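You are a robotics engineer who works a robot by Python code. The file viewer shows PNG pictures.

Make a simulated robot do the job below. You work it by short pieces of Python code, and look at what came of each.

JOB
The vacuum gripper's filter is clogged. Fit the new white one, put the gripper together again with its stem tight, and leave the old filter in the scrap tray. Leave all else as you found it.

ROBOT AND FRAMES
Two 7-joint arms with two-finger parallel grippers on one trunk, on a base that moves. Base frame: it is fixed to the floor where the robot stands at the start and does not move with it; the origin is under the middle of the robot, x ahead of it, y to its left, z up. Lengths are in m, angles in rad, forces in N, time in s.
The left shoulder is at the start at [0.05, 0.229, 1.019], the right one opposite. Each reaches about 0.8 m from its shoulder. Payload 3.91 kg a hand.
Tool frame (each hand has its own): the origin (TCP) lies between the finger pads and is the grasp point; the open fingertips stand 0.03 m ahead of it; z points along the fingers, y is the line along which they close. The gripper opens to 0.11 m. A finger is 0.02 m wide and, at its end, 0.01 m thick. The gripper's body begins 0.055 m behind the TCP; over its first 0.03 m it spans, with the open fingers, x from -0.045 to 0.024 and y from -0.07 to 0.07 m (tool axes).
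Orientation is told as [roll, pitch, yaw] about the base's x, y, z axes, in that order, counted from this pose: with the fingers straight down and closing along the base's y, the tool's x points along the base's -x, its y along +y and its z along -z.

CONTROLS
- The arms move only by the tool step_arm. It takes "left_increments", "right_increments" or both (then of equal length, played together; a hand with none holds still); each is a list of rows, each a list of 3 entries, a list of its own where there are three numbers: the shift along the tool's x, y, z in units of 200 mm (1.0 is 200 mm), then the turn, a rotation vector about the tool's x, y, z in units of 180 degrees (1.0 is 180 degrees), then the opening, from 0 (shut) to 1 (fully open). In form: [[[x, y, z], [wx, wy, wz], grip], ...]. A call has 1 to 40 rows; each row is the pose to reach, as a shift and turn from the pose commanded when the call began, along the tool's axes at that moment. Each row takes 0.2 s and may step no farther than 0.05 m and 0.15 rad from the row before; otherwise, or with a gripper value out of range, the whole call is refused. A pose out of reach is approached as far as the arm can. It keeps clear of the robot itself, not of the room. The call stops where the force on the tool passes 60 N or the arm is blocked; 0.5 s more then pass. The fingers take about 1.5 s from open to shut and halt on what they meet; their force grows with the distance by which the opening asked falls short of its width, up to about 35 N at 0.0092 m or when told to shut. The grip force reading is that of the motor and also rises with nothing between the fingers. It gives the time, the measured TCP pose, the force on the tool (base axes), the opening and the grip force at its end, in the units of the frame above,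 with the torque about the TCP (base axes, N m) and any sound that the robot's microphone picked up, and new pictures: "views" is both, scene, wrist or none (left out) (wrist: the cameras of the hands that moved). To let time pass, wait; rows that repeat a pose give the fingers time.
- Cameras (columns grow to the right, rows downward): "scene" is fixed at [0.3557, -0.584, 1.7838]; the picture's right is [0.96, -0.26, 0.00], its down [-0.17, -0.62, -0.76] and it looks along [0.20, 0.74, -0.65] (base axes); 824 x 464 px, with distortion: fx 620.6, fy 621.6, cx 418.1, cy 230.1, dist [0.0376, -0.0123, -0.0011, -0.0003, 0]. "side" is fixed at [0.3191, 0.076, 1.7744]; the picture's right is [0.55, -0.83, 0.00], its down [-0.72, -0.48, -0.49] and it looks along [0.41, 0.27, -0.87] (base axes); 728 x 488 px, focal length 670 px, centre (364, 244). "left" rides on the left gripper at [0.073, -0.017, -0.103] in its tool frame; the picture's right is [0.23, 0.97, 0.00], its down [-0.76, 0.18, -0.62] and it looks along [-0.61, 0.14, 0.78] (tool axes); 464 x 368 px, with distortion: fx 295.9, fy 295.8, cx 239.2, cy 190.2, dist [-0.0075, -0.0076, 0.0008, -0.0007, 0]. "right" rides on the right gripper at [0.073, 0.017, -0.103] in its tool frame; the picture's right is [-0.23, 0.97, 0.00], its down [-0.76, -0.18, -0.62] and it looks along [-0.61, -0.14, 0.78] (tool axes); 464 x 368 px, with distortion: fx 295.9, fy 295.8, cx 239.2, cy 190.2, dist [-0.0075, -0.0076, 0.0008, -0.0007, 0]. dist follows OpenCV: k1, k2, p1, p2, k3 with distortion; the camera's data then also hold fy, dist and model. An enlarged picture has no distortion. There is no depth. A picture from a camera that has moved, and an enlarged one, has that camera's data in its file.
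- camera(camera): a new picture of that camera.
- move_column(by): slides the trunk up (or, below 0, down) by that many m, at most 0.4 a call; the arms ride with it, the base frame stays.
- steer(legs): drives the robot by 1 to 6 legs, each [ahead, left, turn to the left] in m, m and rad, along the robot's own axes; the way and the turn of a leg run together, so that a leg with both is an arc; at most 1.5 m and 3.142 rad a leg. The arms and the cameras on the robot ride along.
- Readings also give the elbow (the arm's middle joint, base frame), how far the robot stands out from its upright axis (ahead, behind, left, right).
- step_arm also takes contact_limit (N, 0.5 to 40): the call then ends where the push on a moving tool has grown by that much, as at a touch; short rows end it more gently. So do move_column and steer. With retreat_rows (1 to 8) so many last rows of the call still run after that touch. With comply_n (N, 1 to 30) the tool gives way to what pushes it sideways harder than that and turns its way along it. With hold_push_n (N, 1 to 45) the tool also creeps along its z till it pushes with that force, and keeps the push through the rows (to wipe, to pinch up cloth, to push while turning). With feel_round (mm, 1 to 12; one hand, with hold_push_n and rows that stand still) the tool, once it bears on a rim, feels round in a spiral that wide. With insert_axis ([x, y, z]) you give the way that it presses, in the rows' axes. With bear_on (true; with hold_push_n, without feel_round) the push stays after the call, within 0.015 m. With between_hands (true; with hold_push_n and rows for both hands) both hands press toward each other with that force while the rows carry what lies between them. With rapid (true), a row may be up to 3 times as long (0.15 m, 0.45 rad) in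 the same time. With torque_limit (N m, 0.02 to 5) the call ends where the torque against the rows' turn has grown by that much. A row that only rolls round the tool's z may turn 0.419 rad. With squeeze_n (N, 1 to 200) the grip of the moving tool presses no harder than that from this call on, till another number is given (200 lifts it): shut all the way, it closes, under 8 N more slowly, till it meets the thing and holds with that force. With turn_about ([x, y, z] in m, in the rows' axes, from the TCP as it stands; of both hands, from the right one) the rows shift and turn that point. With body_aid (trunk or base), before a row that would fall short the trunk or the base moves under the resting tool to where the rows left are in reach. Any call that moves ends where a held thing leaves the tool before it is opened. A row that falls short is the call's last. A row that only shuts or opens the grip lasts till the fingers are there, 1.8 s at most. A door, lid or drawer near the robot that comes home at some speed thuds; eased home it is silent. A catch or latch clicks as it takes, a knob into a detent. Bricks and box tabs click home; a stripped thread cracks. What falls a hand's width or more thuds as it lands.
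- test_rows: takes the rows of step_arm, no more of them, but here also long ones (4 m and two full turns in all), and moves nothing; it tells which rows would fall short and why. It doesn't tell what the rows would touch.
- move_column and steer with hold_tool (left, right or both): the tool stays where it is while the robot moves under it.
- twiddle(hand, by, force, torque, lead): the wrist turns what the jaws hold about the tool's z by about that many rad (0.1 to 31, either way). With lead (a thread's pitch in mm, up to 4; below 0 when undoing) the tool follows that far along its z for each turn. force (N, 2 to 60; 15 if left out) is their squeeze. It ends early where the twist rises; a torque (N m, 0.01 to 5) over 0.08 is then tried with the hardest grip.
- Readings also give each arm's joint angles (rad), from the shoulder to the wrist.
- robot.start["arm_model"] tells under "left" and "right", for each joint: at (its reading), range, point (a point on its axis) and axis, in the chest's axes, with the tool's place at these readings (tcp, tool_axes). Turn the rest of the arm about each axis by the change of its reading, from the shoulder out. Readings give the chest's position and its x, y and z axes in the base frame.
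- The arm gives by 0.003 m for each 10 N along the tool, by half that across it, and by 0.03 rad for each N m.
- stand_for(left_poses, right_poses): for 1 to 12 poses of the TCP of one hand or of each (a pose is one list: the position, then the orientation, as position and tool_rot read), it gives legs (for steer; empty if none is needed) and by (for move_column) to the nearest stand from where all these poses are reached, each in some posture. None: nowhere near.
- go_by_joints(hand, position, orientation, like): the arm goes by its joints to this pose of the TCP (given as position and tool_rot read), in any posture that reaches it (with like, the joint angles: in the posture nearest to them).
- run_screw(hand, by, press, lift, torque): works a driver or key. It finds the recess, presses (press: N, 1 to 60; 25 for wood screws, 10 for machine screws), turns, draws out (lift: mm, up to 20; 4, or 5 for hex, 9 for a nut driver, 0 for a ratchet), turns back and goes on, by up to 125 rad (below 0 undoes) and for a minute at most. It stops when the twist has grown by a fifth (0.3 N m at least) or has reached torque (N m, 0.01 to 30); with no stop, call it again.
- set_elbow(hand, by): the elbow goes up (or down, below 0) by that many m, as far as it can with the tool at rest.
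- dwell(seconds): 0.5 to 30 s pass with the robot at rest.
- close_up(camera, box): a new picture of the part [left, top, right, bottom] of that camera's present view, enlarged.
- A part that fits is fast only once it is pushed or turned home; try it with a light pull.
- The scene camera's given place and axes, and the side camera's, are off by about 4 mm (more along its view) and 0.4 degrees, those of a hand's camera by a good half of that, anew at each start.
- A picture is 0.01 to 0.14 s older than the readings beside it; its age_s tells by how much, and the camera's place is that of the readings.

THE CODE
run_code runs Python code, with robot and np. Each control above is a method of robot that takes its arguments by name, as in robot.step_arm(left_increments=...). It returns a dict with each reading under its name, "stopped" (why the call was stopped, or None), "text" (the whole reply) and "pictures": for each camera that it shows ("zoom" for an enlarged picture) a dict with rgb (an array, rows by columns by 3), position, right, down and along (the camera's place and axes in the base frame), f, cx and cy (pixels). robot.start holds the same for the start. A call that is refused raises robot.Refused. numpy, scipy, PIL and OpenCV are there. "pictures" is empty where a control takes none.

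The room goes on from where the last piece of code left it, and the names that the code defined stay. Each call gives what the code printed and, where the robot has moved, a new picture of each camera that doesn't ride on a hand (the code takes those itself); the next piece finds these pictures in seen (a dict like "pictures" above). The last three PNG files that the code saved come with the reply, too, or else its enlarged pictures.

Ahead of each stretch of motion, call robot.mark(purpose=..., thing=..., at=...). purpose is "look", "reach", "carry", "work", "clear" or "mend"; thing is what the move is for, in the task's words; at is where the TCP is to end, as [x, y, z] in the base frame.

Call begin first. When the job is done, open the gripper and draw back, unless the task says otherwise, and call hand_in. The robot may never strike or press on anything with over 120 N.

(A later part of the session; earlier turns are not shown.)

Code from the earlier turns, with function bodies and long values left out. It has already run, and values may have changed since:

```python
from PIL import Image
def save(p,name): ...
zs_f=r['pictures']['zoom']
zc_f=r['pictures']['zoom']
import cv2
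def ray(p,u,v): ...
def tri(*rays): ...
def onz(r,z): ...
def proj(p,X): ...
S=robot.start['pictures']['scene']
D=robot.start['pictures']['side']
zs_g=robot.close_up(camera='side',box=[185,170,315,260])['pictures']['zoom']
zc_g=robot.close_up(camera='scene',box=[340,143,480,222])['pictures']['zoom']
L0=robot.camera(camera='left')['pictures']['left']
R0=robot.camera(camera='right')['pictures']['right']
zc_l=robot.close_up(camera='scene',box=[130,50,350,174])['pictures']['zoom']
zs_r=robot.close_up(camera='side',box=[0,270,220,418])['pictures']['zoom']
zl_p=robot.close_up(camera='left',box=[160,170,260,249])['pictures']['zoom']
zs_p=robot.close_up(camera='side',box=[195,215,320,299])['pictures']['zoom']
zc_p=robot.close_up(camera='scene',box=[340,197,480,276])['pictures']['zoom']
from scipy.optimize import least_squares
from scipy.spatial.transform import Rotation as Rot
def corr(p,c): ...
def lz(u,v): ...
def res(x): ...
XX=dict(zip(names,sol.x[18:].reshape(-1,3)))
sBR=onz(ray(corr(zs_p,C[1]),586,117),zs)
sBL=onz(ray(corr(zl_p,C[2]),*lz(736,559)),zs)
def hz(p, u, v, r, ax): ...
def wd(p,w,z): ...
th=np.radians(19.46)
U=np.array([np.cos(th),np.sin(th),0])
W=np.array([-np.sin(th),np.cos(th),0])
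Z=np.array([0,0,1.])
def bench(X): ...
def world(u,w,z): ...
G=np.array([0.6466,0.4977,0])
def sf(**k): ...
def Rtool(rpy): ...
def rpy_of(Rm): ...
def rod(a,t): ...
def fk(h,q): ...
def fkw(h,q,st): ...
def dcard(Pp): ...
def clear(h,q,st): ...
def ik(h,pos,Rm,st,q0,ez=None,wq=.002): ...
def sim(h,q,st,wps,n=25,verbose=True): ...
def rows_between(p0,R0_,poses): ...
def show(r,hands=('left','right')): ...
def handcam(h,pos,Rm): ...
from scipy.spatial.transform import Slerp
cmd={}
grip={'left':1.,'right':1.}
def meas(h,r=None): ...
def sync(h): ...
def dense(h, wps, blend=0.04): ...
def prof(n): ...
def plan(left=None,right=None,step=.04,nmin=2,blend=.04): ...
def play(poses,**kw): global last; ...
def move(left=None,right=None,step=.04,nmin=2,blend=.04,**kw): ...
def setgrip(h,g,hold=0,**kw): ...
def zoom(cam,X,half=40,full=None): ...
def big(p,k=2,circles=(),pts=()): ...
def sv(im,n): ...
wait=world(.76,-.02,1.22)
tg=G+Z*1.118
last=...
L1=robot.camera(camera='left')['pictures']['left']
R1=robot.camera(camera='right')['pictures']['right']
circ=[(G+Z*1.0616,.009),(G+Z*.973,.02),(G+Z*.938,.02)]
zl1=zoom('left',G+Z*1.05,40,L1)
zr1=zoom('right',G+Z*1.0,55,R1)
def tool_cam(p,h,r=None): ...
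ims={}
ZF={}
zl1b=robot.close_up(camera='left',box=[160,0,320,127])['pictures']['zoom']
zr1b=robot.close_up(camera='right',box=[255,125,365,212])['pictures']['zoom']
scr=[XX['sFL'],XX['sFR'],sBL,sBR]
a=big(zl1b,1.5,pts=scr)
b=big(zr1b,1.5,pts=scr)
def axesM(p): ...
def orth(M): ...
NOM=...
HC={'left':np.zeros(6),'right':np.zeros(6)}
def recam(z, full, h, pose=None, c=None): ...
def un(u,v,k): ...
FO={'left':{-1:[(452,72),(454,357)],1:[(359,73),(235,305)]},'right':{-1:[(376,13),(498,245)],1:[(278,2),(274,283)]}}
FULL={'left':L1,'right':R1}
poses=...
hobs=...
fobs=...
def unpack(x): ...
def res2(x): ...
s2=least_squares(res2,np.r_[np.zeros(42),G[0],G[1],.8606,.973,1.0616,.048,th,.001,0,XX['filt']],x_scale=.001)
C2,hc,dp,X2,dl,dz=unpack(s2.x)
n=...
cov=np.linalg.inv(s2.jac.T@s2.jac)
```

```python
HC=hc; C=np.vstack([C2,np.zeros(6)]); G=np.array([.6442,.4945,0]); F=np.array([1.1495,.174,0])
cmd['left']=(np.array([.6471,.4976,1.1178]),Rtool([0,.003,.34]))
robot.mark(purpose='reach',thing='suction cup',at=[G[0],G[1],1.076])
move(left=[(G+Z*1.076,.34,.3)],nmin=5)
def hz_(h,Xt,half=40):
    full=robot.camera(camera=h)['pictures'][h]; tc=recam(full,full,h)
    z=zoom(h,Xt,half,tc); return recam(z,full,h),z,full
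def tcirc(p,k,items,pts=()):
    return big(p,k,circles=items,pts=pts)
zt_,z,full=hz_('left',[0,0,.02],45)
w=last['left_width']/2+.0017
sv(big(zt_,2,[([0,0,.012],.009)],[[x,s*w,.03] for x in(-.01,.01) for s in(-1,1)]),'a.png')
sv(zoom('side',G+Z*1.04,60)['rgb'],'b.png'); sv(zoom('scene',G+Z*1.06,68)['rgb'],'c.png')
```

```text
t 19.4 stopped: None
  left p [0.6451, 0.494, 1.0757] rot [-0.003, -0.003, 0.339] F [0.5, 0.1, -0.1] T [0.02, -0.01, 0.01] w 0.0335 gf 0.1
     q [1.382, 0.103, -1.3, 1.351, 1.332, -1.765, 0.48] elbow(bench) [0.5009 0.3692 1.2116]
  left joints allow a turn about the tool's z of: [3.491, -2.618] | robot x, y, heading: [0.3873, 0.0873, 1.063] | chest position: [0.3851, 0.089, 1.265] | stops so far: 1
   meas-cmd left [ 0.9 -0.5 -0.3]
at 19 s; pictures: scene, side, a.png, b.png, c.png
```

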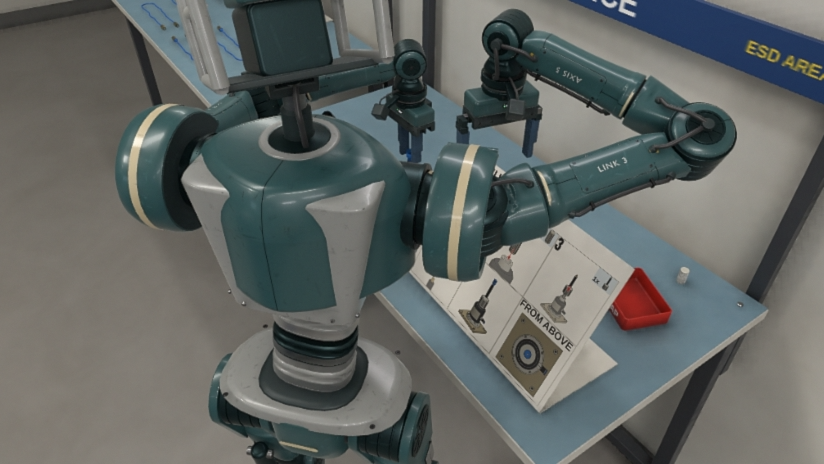

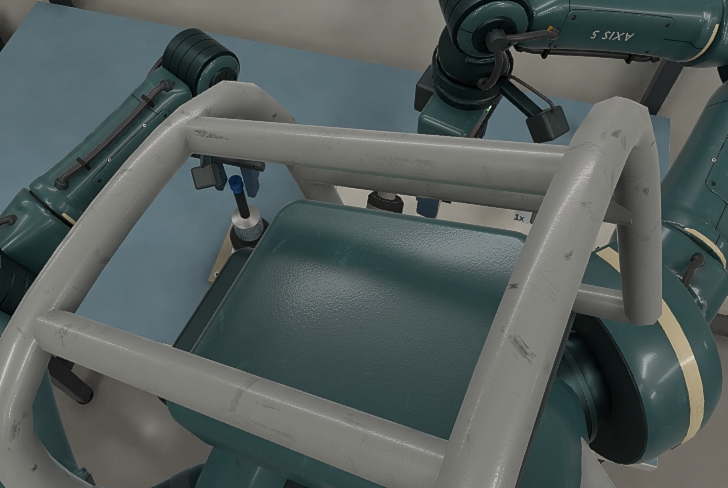

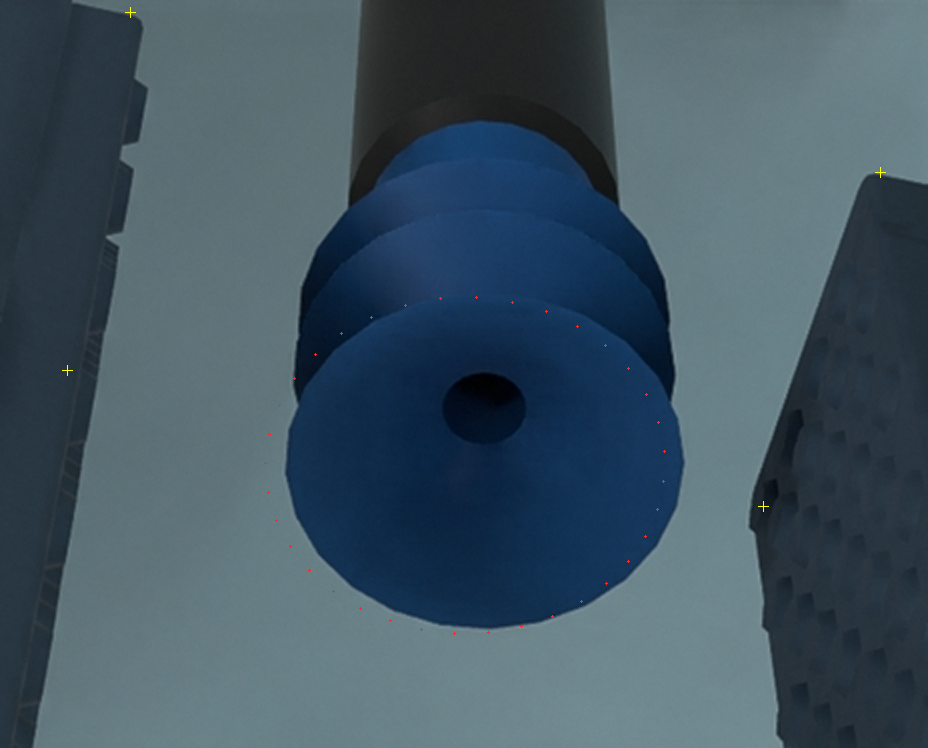

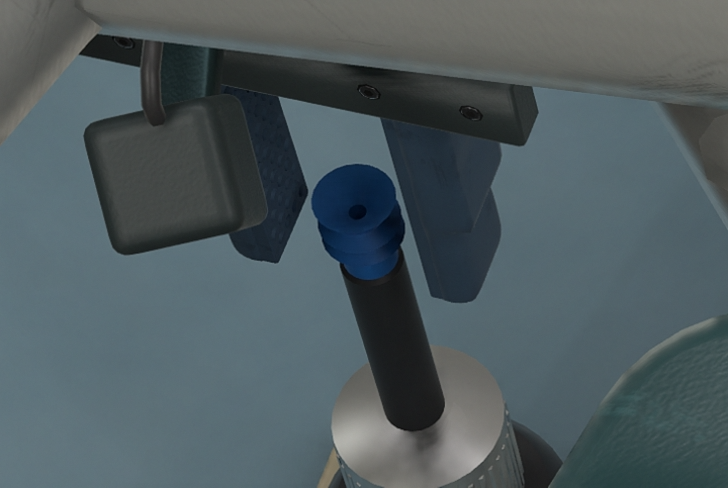

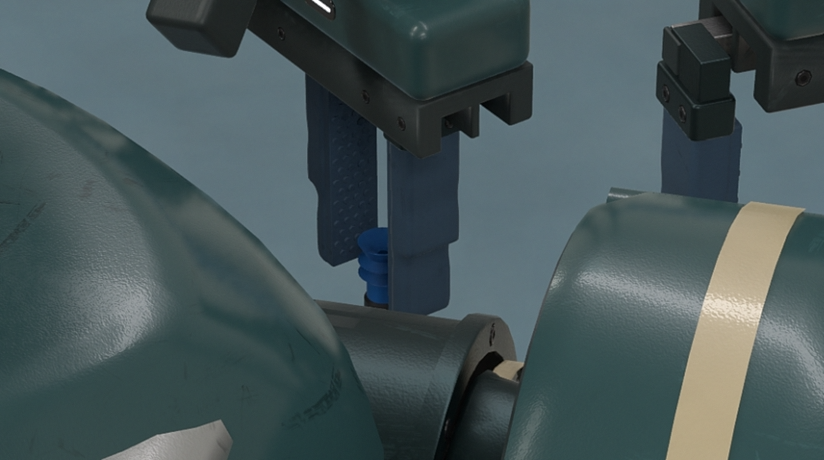

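```python
Rl=cmd['left'][1]
pc=cmd['left'][0]+Rl@[.0004,.0009,0]; GL=np.r_[pc[:2],0]; print(GL)
play({'left':[(pc,Rl,.3),(pc,Rl,0)]},squeeze_n=20)
zt_,z,full=hz_('left',[0,0,.02],45); cup_on=zt_
a=big(zt_,1.5,[([0,0,.012],.009)])
robot.mark(purpose='work',thing='suction cup',at=list(map(float,pc+Z*.035)))
play({'left':[(pc+Z*d,Rl,0) for d in(.002,.005,.009,.014,.021,.029,.035)]})
zt_,z,full=hz_('left',[0,0,.02],45); cup_held=zt_
sv(np.hstack([a,big(zt_,1.5,[([0,0,.012],.009)])]),'a.png')
zs2=zoom('side',G+Z*1.05,60); zc2=zoom('scene',G+Z*1.08,68)
sv(zs2['rgb'],'b.png'); 
pos=cmd['left'][0]
sv(big(corr(zc2,C[0]),1,pts=[pos+Rl@[x,-.05,-.055] for x in(-.024,.024)]+[pos+Rl@[x,-.009,.03] for x in(-.01,.01)]),'c.png')
```

```text
[0.6435 0.4952 0.    ]
t 21.0 stopped: None
  left p [0.6452, 0.4949, 1.0768] rot [-0.005, -0.003, 0.339] F [0.7, 0.0, -0.1] T [0.0, -0.01, -0.02] w 0.0166 gf 20.4
     q [1.382, 0.103, -1.3, 1.347, 1.33, -1.765, 0.476] elbow(bench) [0.4984 0.3712 1.2096]
  left joints allow a turn about the tool's z of: [3.491, -2.618] | robot x, y, heading: [0.3873, 0.0873, 1.063] | chest position: [0.385, 0.0891, 1.265] | stops so far: 1
   meas-cmd left [ 1.6772 -0.3151  0.8   ]
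t 22.9 stopped: None
  left p [0.6419, 0.4942, 1.111] rot [-0.003, -0.003, 0.339] F [-0.2, 0.5, -0.3] T [0.01, -0.01, -0.03] w 0.0163 gf 20.6
     q [1.492, 0.112, -1.335, 1.346, 1.443, -1.77, 0.492] elbow(bench) [0.5029 0.3775 1.243 ]
  left joints allow a turn about the tool's z of: [3.491, -2.443] | robot x, y, heading: [0.3873, 0.0873, 1.063] | chest position: [0.3848, 0.0879, 1.2627] | heard: pop | stops so far: 1
   meas-cmd left [-1.6228 -1.0151  0.    ]
at 23 s; pictures: scene, side, a.png, b.png, c.png
```

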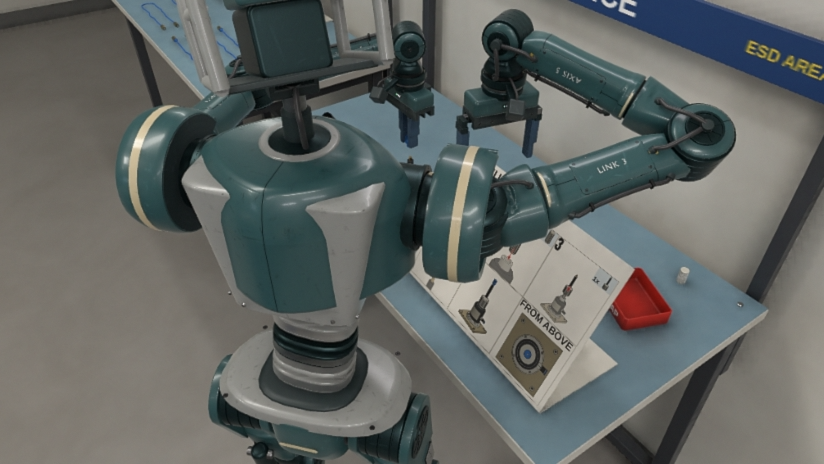

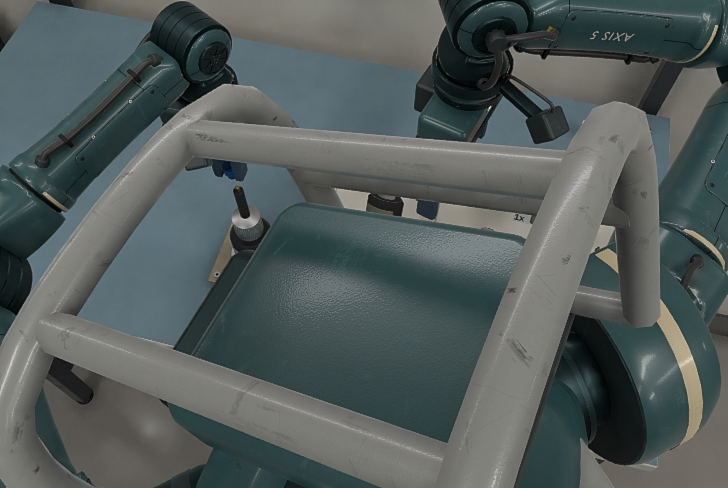

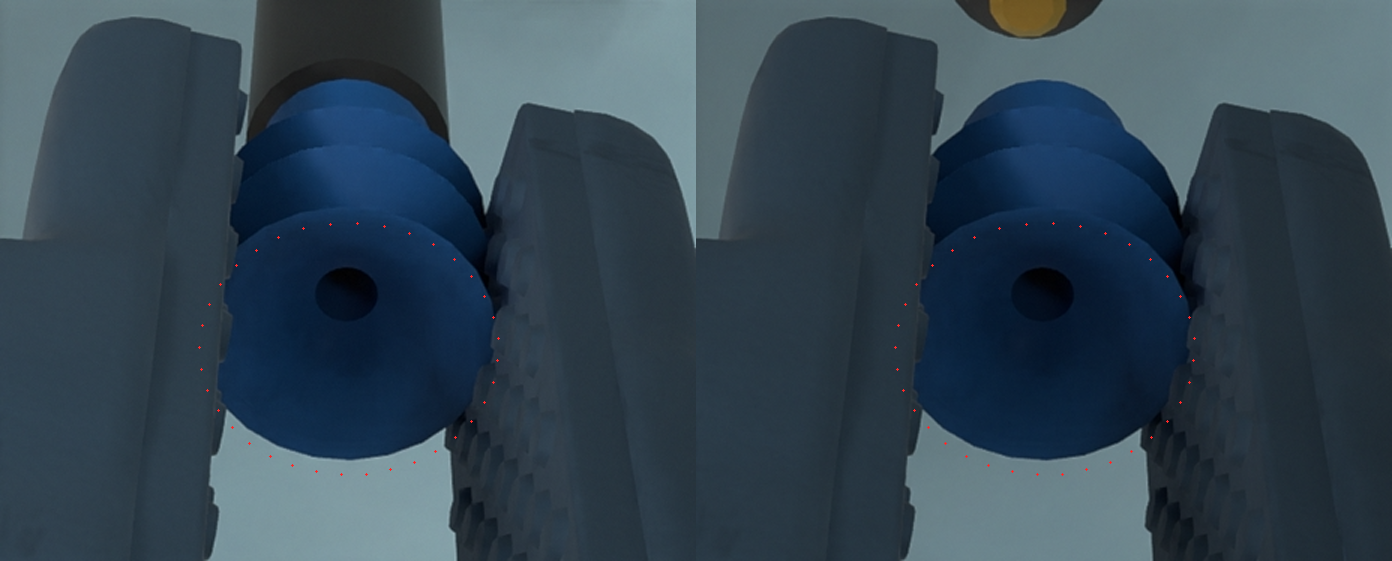

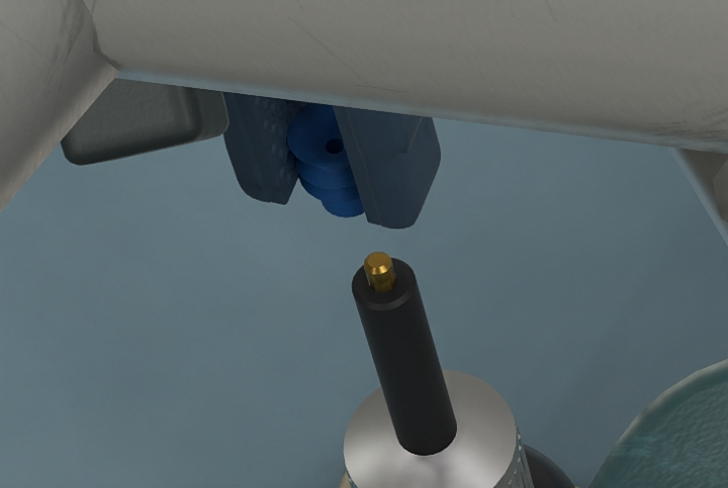

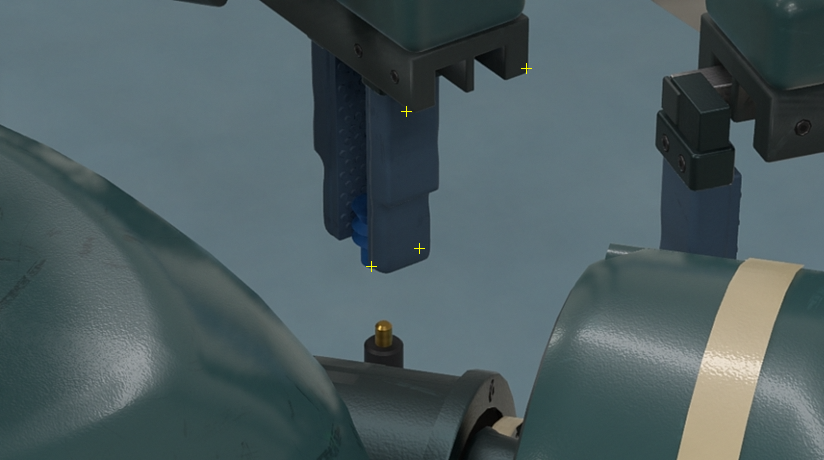

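```python
cmd['left']=(cmd['left'][0],Rtool([-.003,-.003,.339]))
def touch(h,dz,limit=2.,step=.002,**kw):
    p,Rm=cmd[h]; n=int(np.ceil(abs(dz)/step))
    r=play({h:[(p+Z*dz*(i+1)/n,Rm,grip[h]) for i in range(n)]},contact_limit=limit,**kw)
    if r['stopped']: cmd[h]=(np.r_[p[:2],meas(h)[0][2]],Rm)
    return r
CS=world(.72,.39,0)
robot.mark(purpose='carry',thing='suction cup',at=[CS[0],CS[1],.887])
move(left=[(world(.73,.365,1.10),.34,0),(CS+Z*.99,.34,0),(CS+Z*.894,.34,0)])
r=touch('left',-.014,2.,.0015)
zt_,z,full=hz_('left',[0,0,.02],60)
sv(np.hstack([big(full,1.5)[:550],big(zt_,1.5)[:550]]),'a.png')
```

```text
t 25.4 stopped: None
  left p [0.547, 0.6075, 0.8961] rot [0.004, -0.005, 0.339] F [-0.7, -0.2, -0.2] T [0.04, -0.03, 0.02] w 0.0163 gf 20.8
     q [1.143, 0.356, -1.443, 1.189, 1.201, -1.398, 0.119] elbow(bench) [0.4234 0.4073 1.1444]
  left joints allow a turn about the tool's z of: [3.142, -2.967] | robot x, y, heading: [0.3873, 0.0873, 1.063] | chest position: [0.3854, 0.0876, 1.2647] | stops so far: 1
   meas-cmd left [-1.9415 -0.088   2.1   ]
t 27.6 stopped: stopped in row 8 (left hand): the force on the tool changed by as much as was asked; the commanded pose now lies on the row's line, as far along as the tool got
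  left p [0.5477, 0.6075, 0.8869] rot [0.003, -0.003, 0.339] F [-0.1, -0.4, 1.3] T [0.0, -0.01, -0.01] w 0.0163 gf 20.8
     q [1.127, 0.347, -1.445, 1.168, 1.194, -1.382, 0.112] elbow(bench) [0.4247 0.4028 1.1399]
  left joints allow a turn about the tool's z of: [3.142, -3.665] | robot x, y, heading: [0.3873, 0.0873, 1.063] | chest position: [0.3854, 0.0875, 1.2647] | stops so far: 1 | stopped in row 8 (left hand): the force on the tool changed by as much as was asked; the commanded pose now lies on the row's line, as far along as the tool got
   meas-cmd left [0. 0. 0.]
at 28 s; pictures: scene, side, a.png
```

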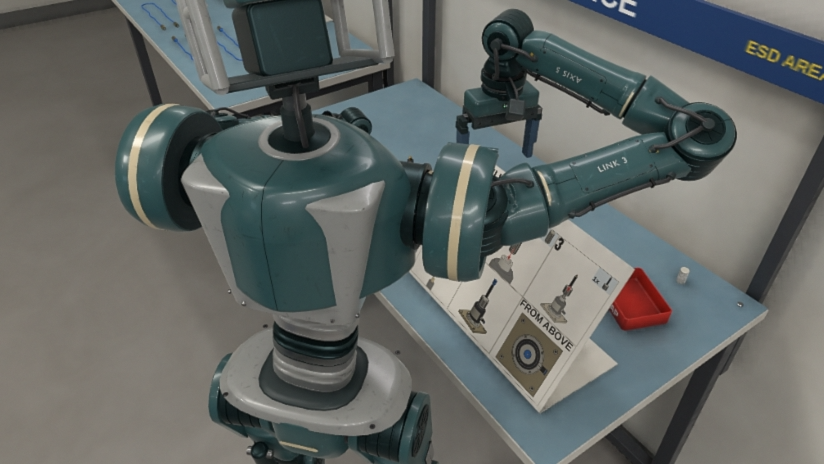

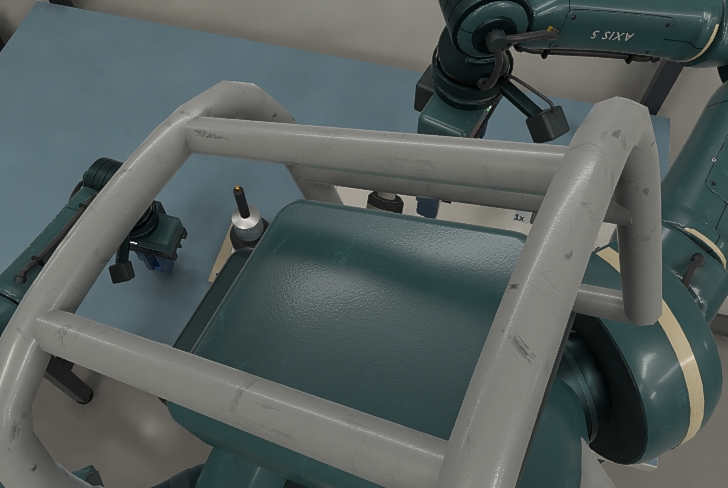

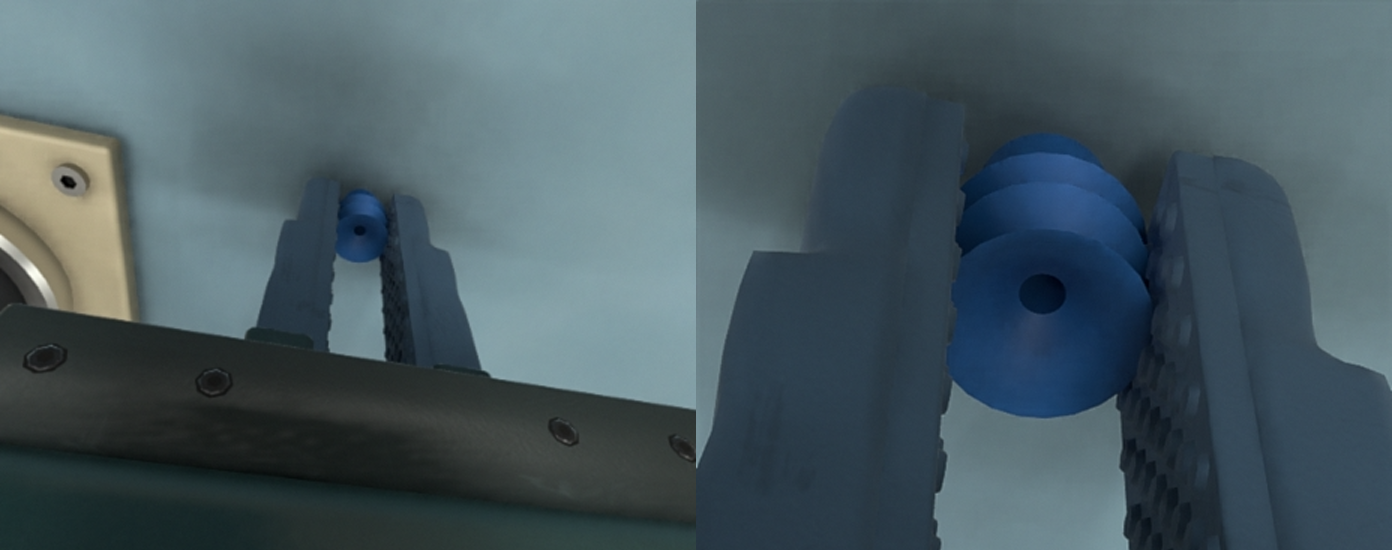

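```python
cup_pose=cmd['left']
robot.mark(purpose='clear',thing='suction cup',at=[CS[0],CS[1],.93])
setgrip('left',.3)
zt_,z,full=hz_('left',[0,0,.02],45); a=big(zt_,1.5,[([0,0,.012],.009)])
robot.mark(purpose='reach',thing='stem',at=[GL[0],GL[1],.997])
move(left=[(CS+Z*1.0,.34,.4),(world(.74,.34,1.105),.34,.47),(GL+Z*1.105,.34,.47),(GL+Z*.999,.34,.47)],step=.035,squeeze_n=200)
zt_,z,full=hz_('left',[0,0,.025],70); nut0=zt_
w=last['left_width']/2+.0012
sv(np.hstack([a,big(zt_,1.5,[([0,0,.999-.9743],.02)],[[x,s*w,.03] for x in(-.01,.01) for s in(-1,1)])]),'a.png')
sv(zoom('side',G+Z*.93-U*.03+W*.06,110)['rgb'],'b.png'); sv(zoom('scene',G+Z*1.07,68)['rgb'],'c.png')
```

```text
t 28.1 stopped: None
  left p [0.5476, 0.6075, 0.8869] rot [0.003, -0.003, 0.339] F [0.1, 0.3, 0.2] T [0.0, 0.03, -0.02] w 0.0333 gf 0.0
     q [1.127, 0.347, -1.445, 1.168, 1.192, -1.382, 0.112] elbow(bench) [0.4247 0.4028 1.1399]
  left joints allow a turn about the tool's z of: [3.142, -3.665] | robot x, y, heading: [0.3873, 0.0873, 1.063] | chest position: [0.3854, 0.0876, 1.2647] | stops so far: 1
   meas-cmd left [-1.3415 -0.088   0.    ]
t 31.7 stopped: None
  left p [0.6429, 0.4967, 0.9976] rot [0.004, 0.003, 0.341] F [0.4, 0.2, 0.0] T [-0.03, -0.03, 0.0] w 0.0515 gf 0.0
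     q [1.281, 0.11, -1.412, 1.316, 1.258, -1.62, 0.456] elbow(bench) [0.4959 0.3679 1.1791]
  left joints allow a turn about the tool's z of: [3.491, -2.618] | robot x, y, heading: [0.3873, 0.0873, 1.063] | chest position: [0.3855, 0.0876, 1.2644] | stops so far: 1
   meas-cmd left [-0.6228  1.4849 -1.4   ]
at 32 s; pictures: scene, side, a.png, b.png, c.png
```

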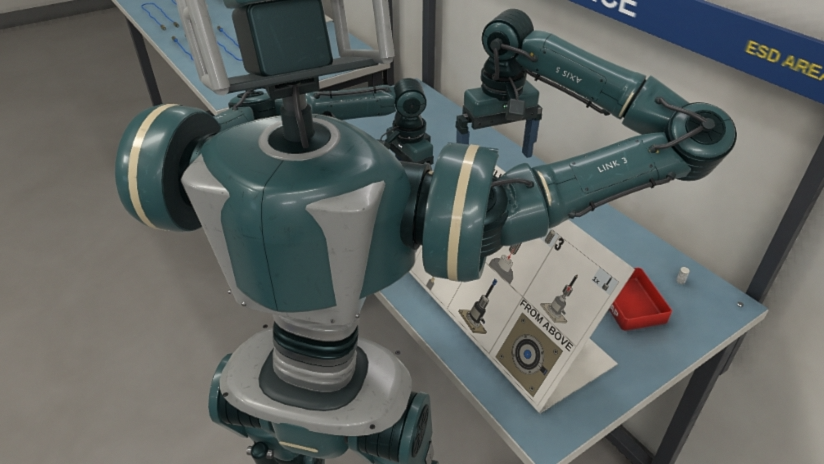

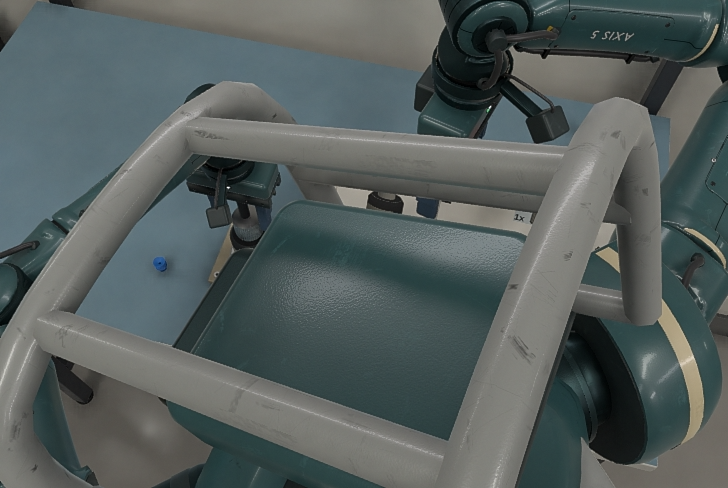

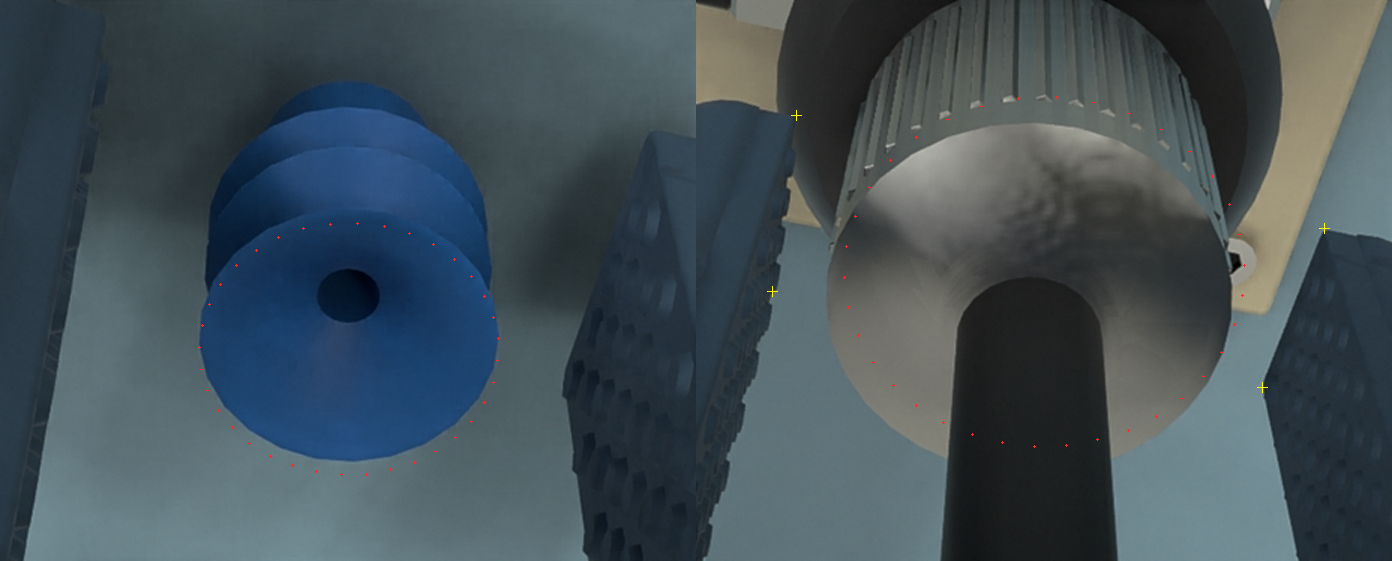

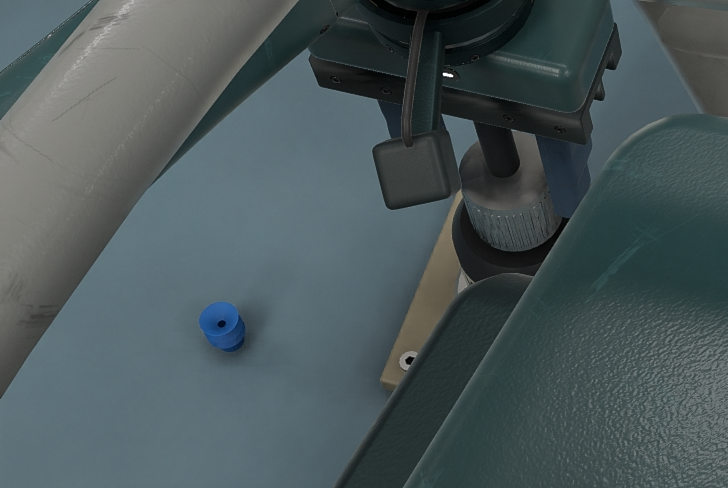

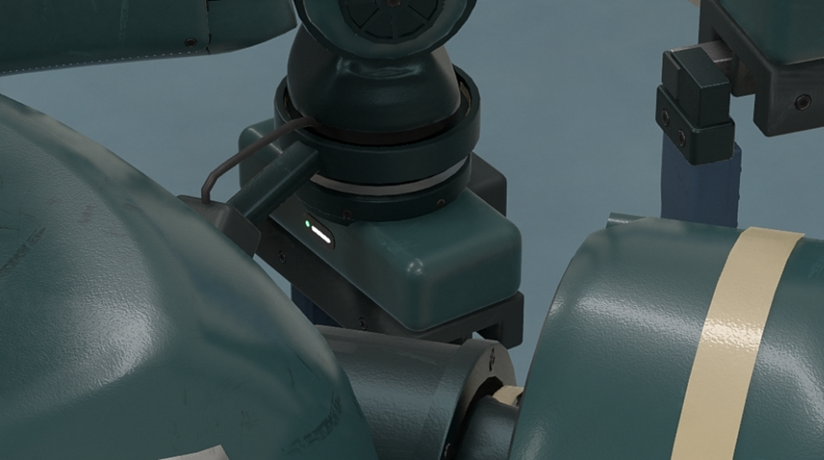

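```python
def fitc(p,pts,k,z):
    Q=np.array([onz(ray(p,*un(u,v,k)),z)[:2] for u,v in pts])
    A=np.c_[2*Q,np.ones(len(Q))]; s=np.linalg.lstsq(A,(Q**2).sum(1),rcond=None)[0]
    return np.r_[s[:2],np.sqrt(s[2]+s[0]**2+s[1]**2)]*1000
pts=[(827-696,290),(1231-696,293),(1035-696,123),(947-696,457),(1112-696,456)]
for z in(.021,.023,.025,.027): print(z,fitc(nut0,pts,1.5,z))
ps=(poses['L1'][0]+dp['L1'][:3],poses['L1'][1])
print(fitc(recam(zl1b,L1,'left',ps),[(234,296),(449,296),(341,187)],1.5,.9743))
print(fitc(corr(zs_g,C[1]),[(265,259),(420,248),(340,319),(362,190)],1,.9743))
print('nipple top',tri(ray(corr(zs2,C[1]),378,260),ray(corr(zc2,C[0]),383,323)))
print('stem top',tri(ray(corr(zs2,C[1]),384,282),ray(corr(zc2,C[0]),384,343)))
for z in(.011,.012,.013): print('cup',z,fitc(cup_on,[(200,335),(497,333),(348,209),(348,459)],1.5,z))
for n,a,b in [('cTL',(471,146),(336,136)),('cTR',(635,268),(682,213)),('cBL',(408,270),(314,325)),('cBR',(540,412),(600,401))]:
    XX[n]=tri(ray(corr(S,C[0]),*a),ray(corr(D,C[1]),*b))[0]; print(n,XX[n],bench(XX[n]))
cBL,cBR,cTL=XX['cBL'],XX['cBR'],XX['cTL']
print(np.linalg.norm((cTL-G)[:2]))
sv(big(full,2),'a.png')
R2=robot.camera(camera='right')['pictures']['right']; zr2=zoom('right',G+Z*.96,45,R2); sv(big(zr2,2),'b.png')
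```

```text
0.021 [-1.1294 -1.2873 19.9068]
0.023 [-2.3253 -1.0317 20.2256]
0.025 [-3.5212 -0.776  20.5445]
0.027 [-4.7171 -0.5204 20.8633]
[644.7512 494.913   20.0169]
[644.4191 494.7134  19.9703]
nipple top (array([0.6442, 0.4945, 1.0495]), [0.00017960891705690797, 0.00017960891705688536])
stem top (array([0.6445, 0.4948, 1.0407]), [8.288088607279934e-06, 8.288088607126762e-06])
cup 0.011 [ 1.639  -0.3826  8.7963]
cup 0.012 [ 1.0131 -0.2357  8.8729]
cup 0.013 [ 0.3872 -0.0889  8.9495]
cTL [0.7447 0.4034 1.1141] [0.8365 0.1322 1.1141]
cTR [0.8728 0.0023 1.1167] [ 0.8237 -0.2887  1.1167]
cBL [0.6001 0.3542 0.8559] [0.6838 0.1341 0.8559]
cBR [ 0.7289 -0.0447  0.8555] [ 0.6724 -0.2849  0.8555]
0.13565287247983507
at 32 s; pictures: a.png, b.png
```

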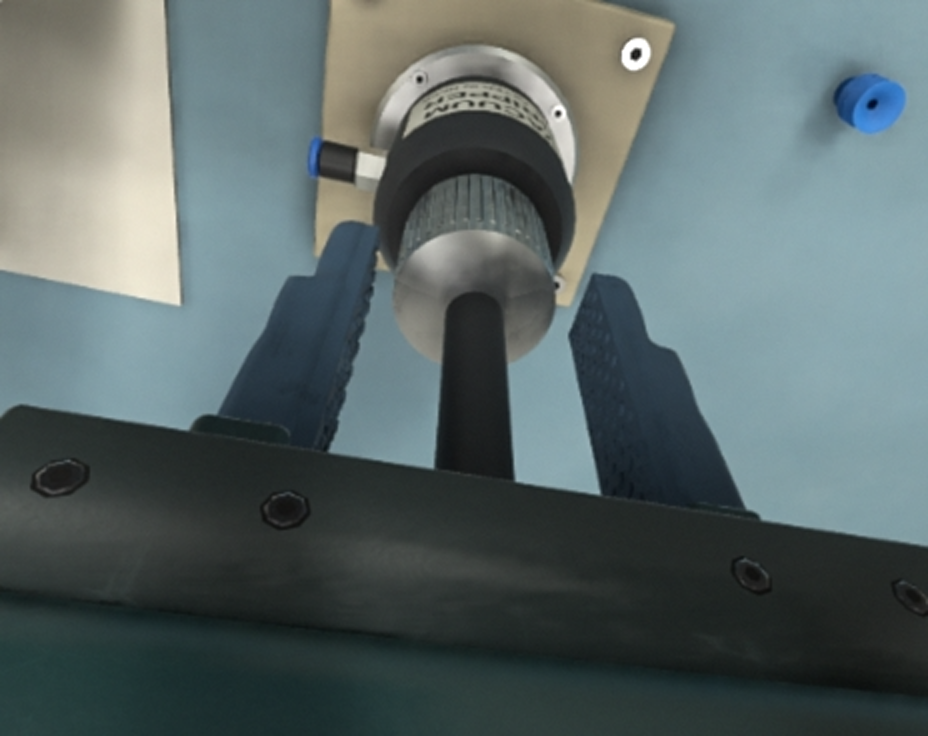

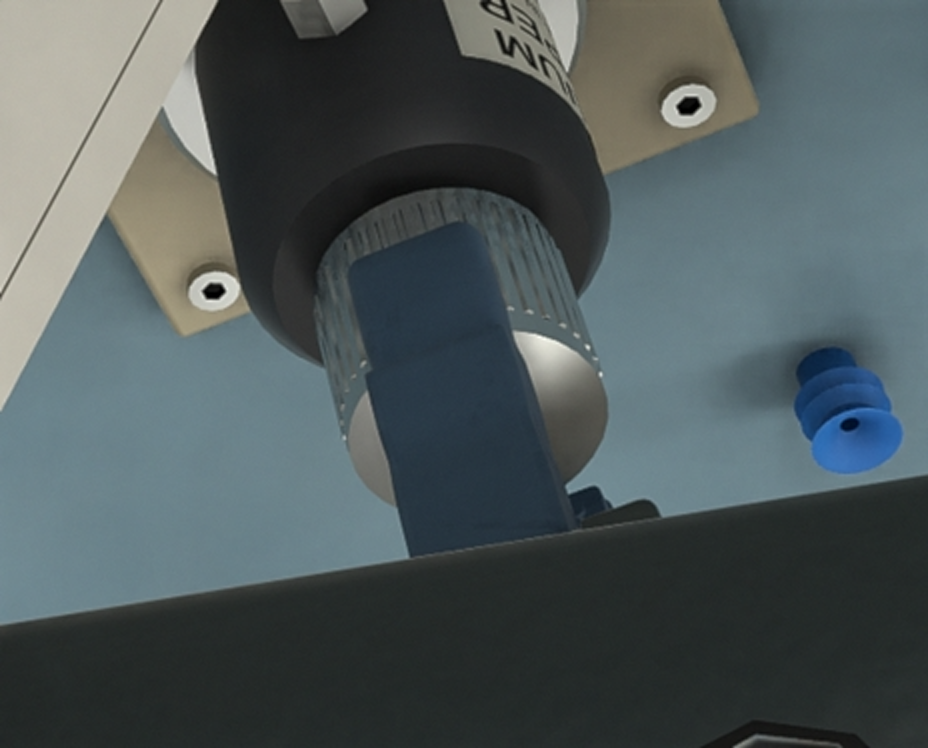

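```python
Rl=cmd['left'][1]
pn=cmd['left'][0]+Rl@[-.0016,-.001,0]
robot.mark(purpose='work',thing='stem',at=list(map(float,pn+Z*.003)))
play({'left':[(pn,Rl,.42),(pn,Rl,0)]})
zt_,z,full=hz_('left',[0,0,.025],70); nut1=zt_; a=big(zt_,1.5,[([0,0,.022],.02)])
nut_r0=last
if np.linalg.norm(last['left_ft_force'])<8:
    last=robot.twiddle(hand='left',by=-6.28,force=30,torque=1.5,lead=-2.5); show(last,['left']); sync('left')
zt_,z,full=hz_('left',[0,0,.025],70)
sv(np.hstack([a,big(zt_,1.5,[([0,0,.022],.02)])]),'a.png')
zr3=zoom('right',G+Z*.96,45); sv(big(zr3,2),'b.png')
```

```text
t 32.7 stopped: None
  left p [0.6446, 0.4949, 0.996] rot [0.003, 0.005, 0.341] F [-0.6, -0.3, 0.6] T [-0.02, 0.01, 0.0] w 0.0393 gf 35.0
     q [1.283, 0.105, -1.412, 1.309, 1.258, -1.621, 0.454] elbow(bench) [0.4938 0.3673 1.1754]
  left joints allow a turn about the tool's z of: [3.491, -2.618] | robot x, y, heading: [0.3873, 0.0873, 1.063] | chest position: [0.3855, 0.0877, 1.2643] | stops so far: 1
   meas-cmd left [-0.7647  0.0941 -3.    ]
t 52.4 stopped: None
  left p [0.6442, 0.4964, 1.0008] rot [0.006, 0.003, 0.343] F [0.0, -0.1, -0.5] T [-0.01, 0.02, 0.01] w 0.0606 gf 0.1
     q [1.147, 0.061, -1.197, 1.307, 1.056, -1.768, 0.396] elbow(bench) [0.4922 0.3508 1.1427]
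  robot x, y, heading: [0.3873, 0.0873, 1.063] | chest position: [0.3855, 0.0877, 1.2644] | stops so far: 1 | fingers rolled: -6.283 | strokes: 4
at 52 s; pictures: scene, side, a.png, b.png
```

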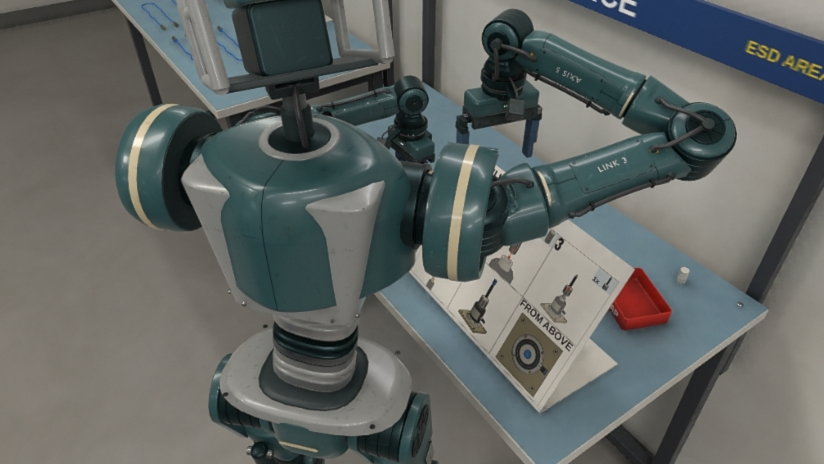

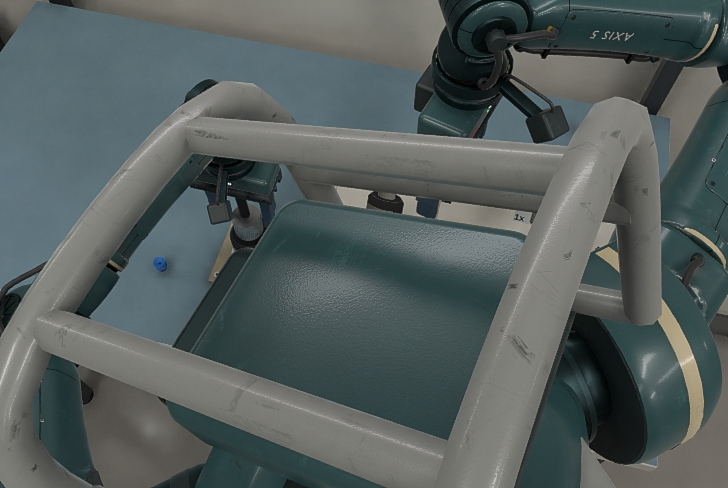

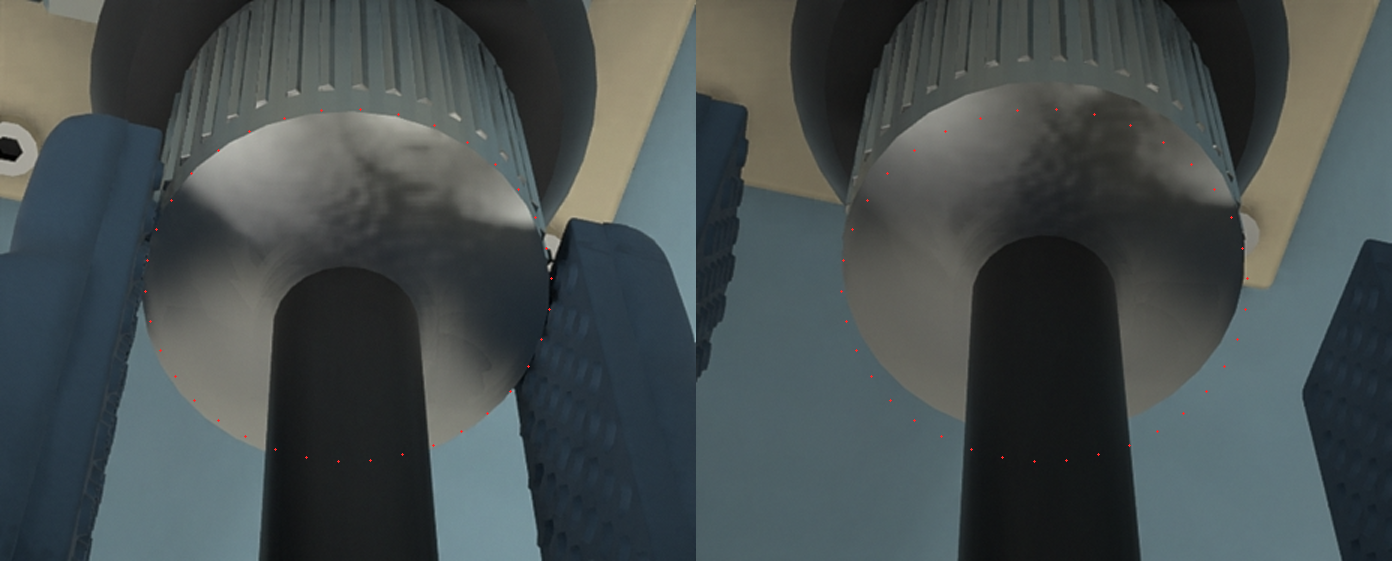

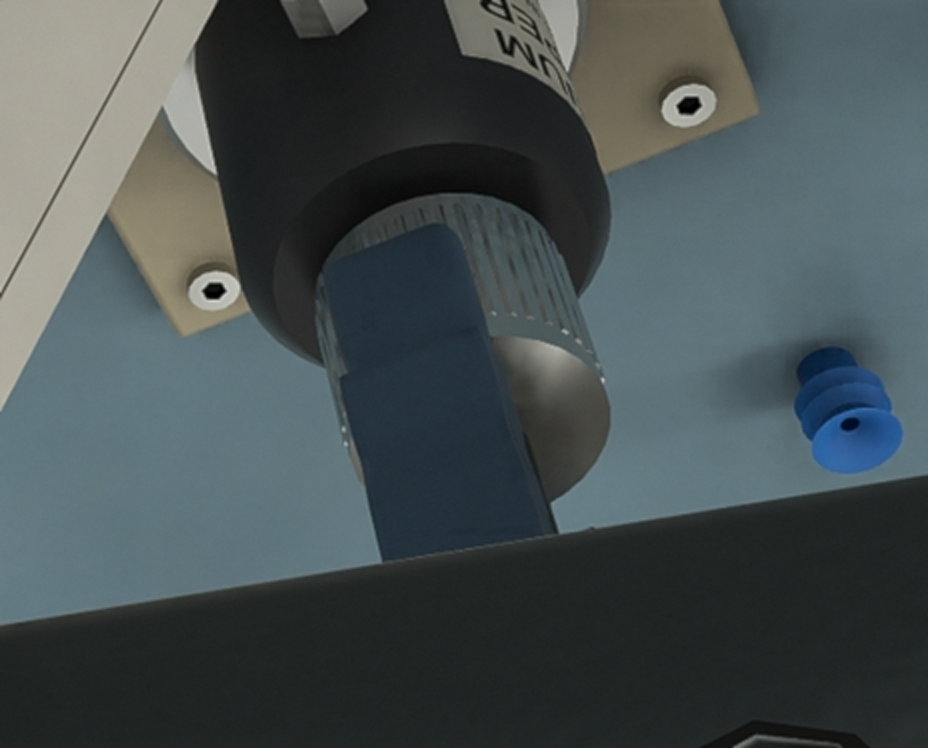

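```python
pts=[(843-696,255),(1244-696,256),(1045-696,82),(965-696,418),(1128-696,415)]
for z in(.022,.023,.024): print(z,fitc(zt_,pts,1.5,z))
p0,R0_=cmd['left']
R0_=Rtool([.005,.003,.342]); cmd['left']=(p0,R0_)
Rl=Rtool([0,0,.342])
pn=p0+R0_@[.0022,-.0005,.0232]-Rl@[0,0,.0222]
grip['left']=.55
play({'left':[(pn,Rl,.45),(pn,Rl,0)]})
zt_,z,full=hz_('left',[0,0,.025],70); a=big(zt_,1.5,[([0,0,.022],.02)])
if np.linalg.norm(last['left_ft_force'])<8:
    last=robot.twiddle(hand='left',by=-19,force=30,torque=1.0,lead=-1.5); show(last,['left']); sync('left')
zt_,z,full=hz_('left',[0,0,.025],70)
sv(np.hstack([a,big(zt_,1.5,[([0,0,.022],.02)])]),'a.png')
zr4=zoom('right',G+Z*.96,45); sv(big(zr4,2),'b.png')
```

```text
0.022 [ 3.1135 -0.7901 19.4205]
0.023 [ 2.554  -0.6593 19.5748]
0.024 [ 1.9945 -0.5286 19.7291]
t 53.2 stopped: None
  left p [0.642, 0.4947, 1.0009] rot [0.004, -0.005, 0.34] F [0.0, 0.7, 0.1] T [0.05, 0.11, -0.04] w 0.0392 gf 35.1
     q [1.138, 0.075, -1.194, 1.33, 1.056, -1.765, 0.401] elbow(bench) [0.4904 0.3501 1.1415]
  left joints allow a turn about the tool's z of: [3.491, -2.793] | robot x, y, heading: [0.3873, 0.0873, 1.063] | chest position: [0.3856, 0.0876, 1.2643] | stops so far: 1
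   meas-cmd left [-0.1906 -0.5771  1.0955]
t 87.1 stopped: it has come off its thread and is still held
  left p [0.6436, 0.4961, 1.0074] rot [0.015, 0.002, 2.803] F [0.6, -0.3, -0.4] T [0.0, 0.01, -0.02] w 0.0396 gf 28.0
     q [0.906, -0.101, -0.778, 1.309, 0.611, -2.016, 2.635] elbow(bench) [0.4954 0.2913 1.0861]
  robot x, y, heading: [0.3873, 0.0873, 1.063] | chest position: [0.3842, 0.0888, 1.2642] | stops so far: 1 | fingers rolled: -15.01 | strokes: 6 | stopped: it has come off its thread and is still held
at 87 s; pictures: scene, side, a.png, b.png
```

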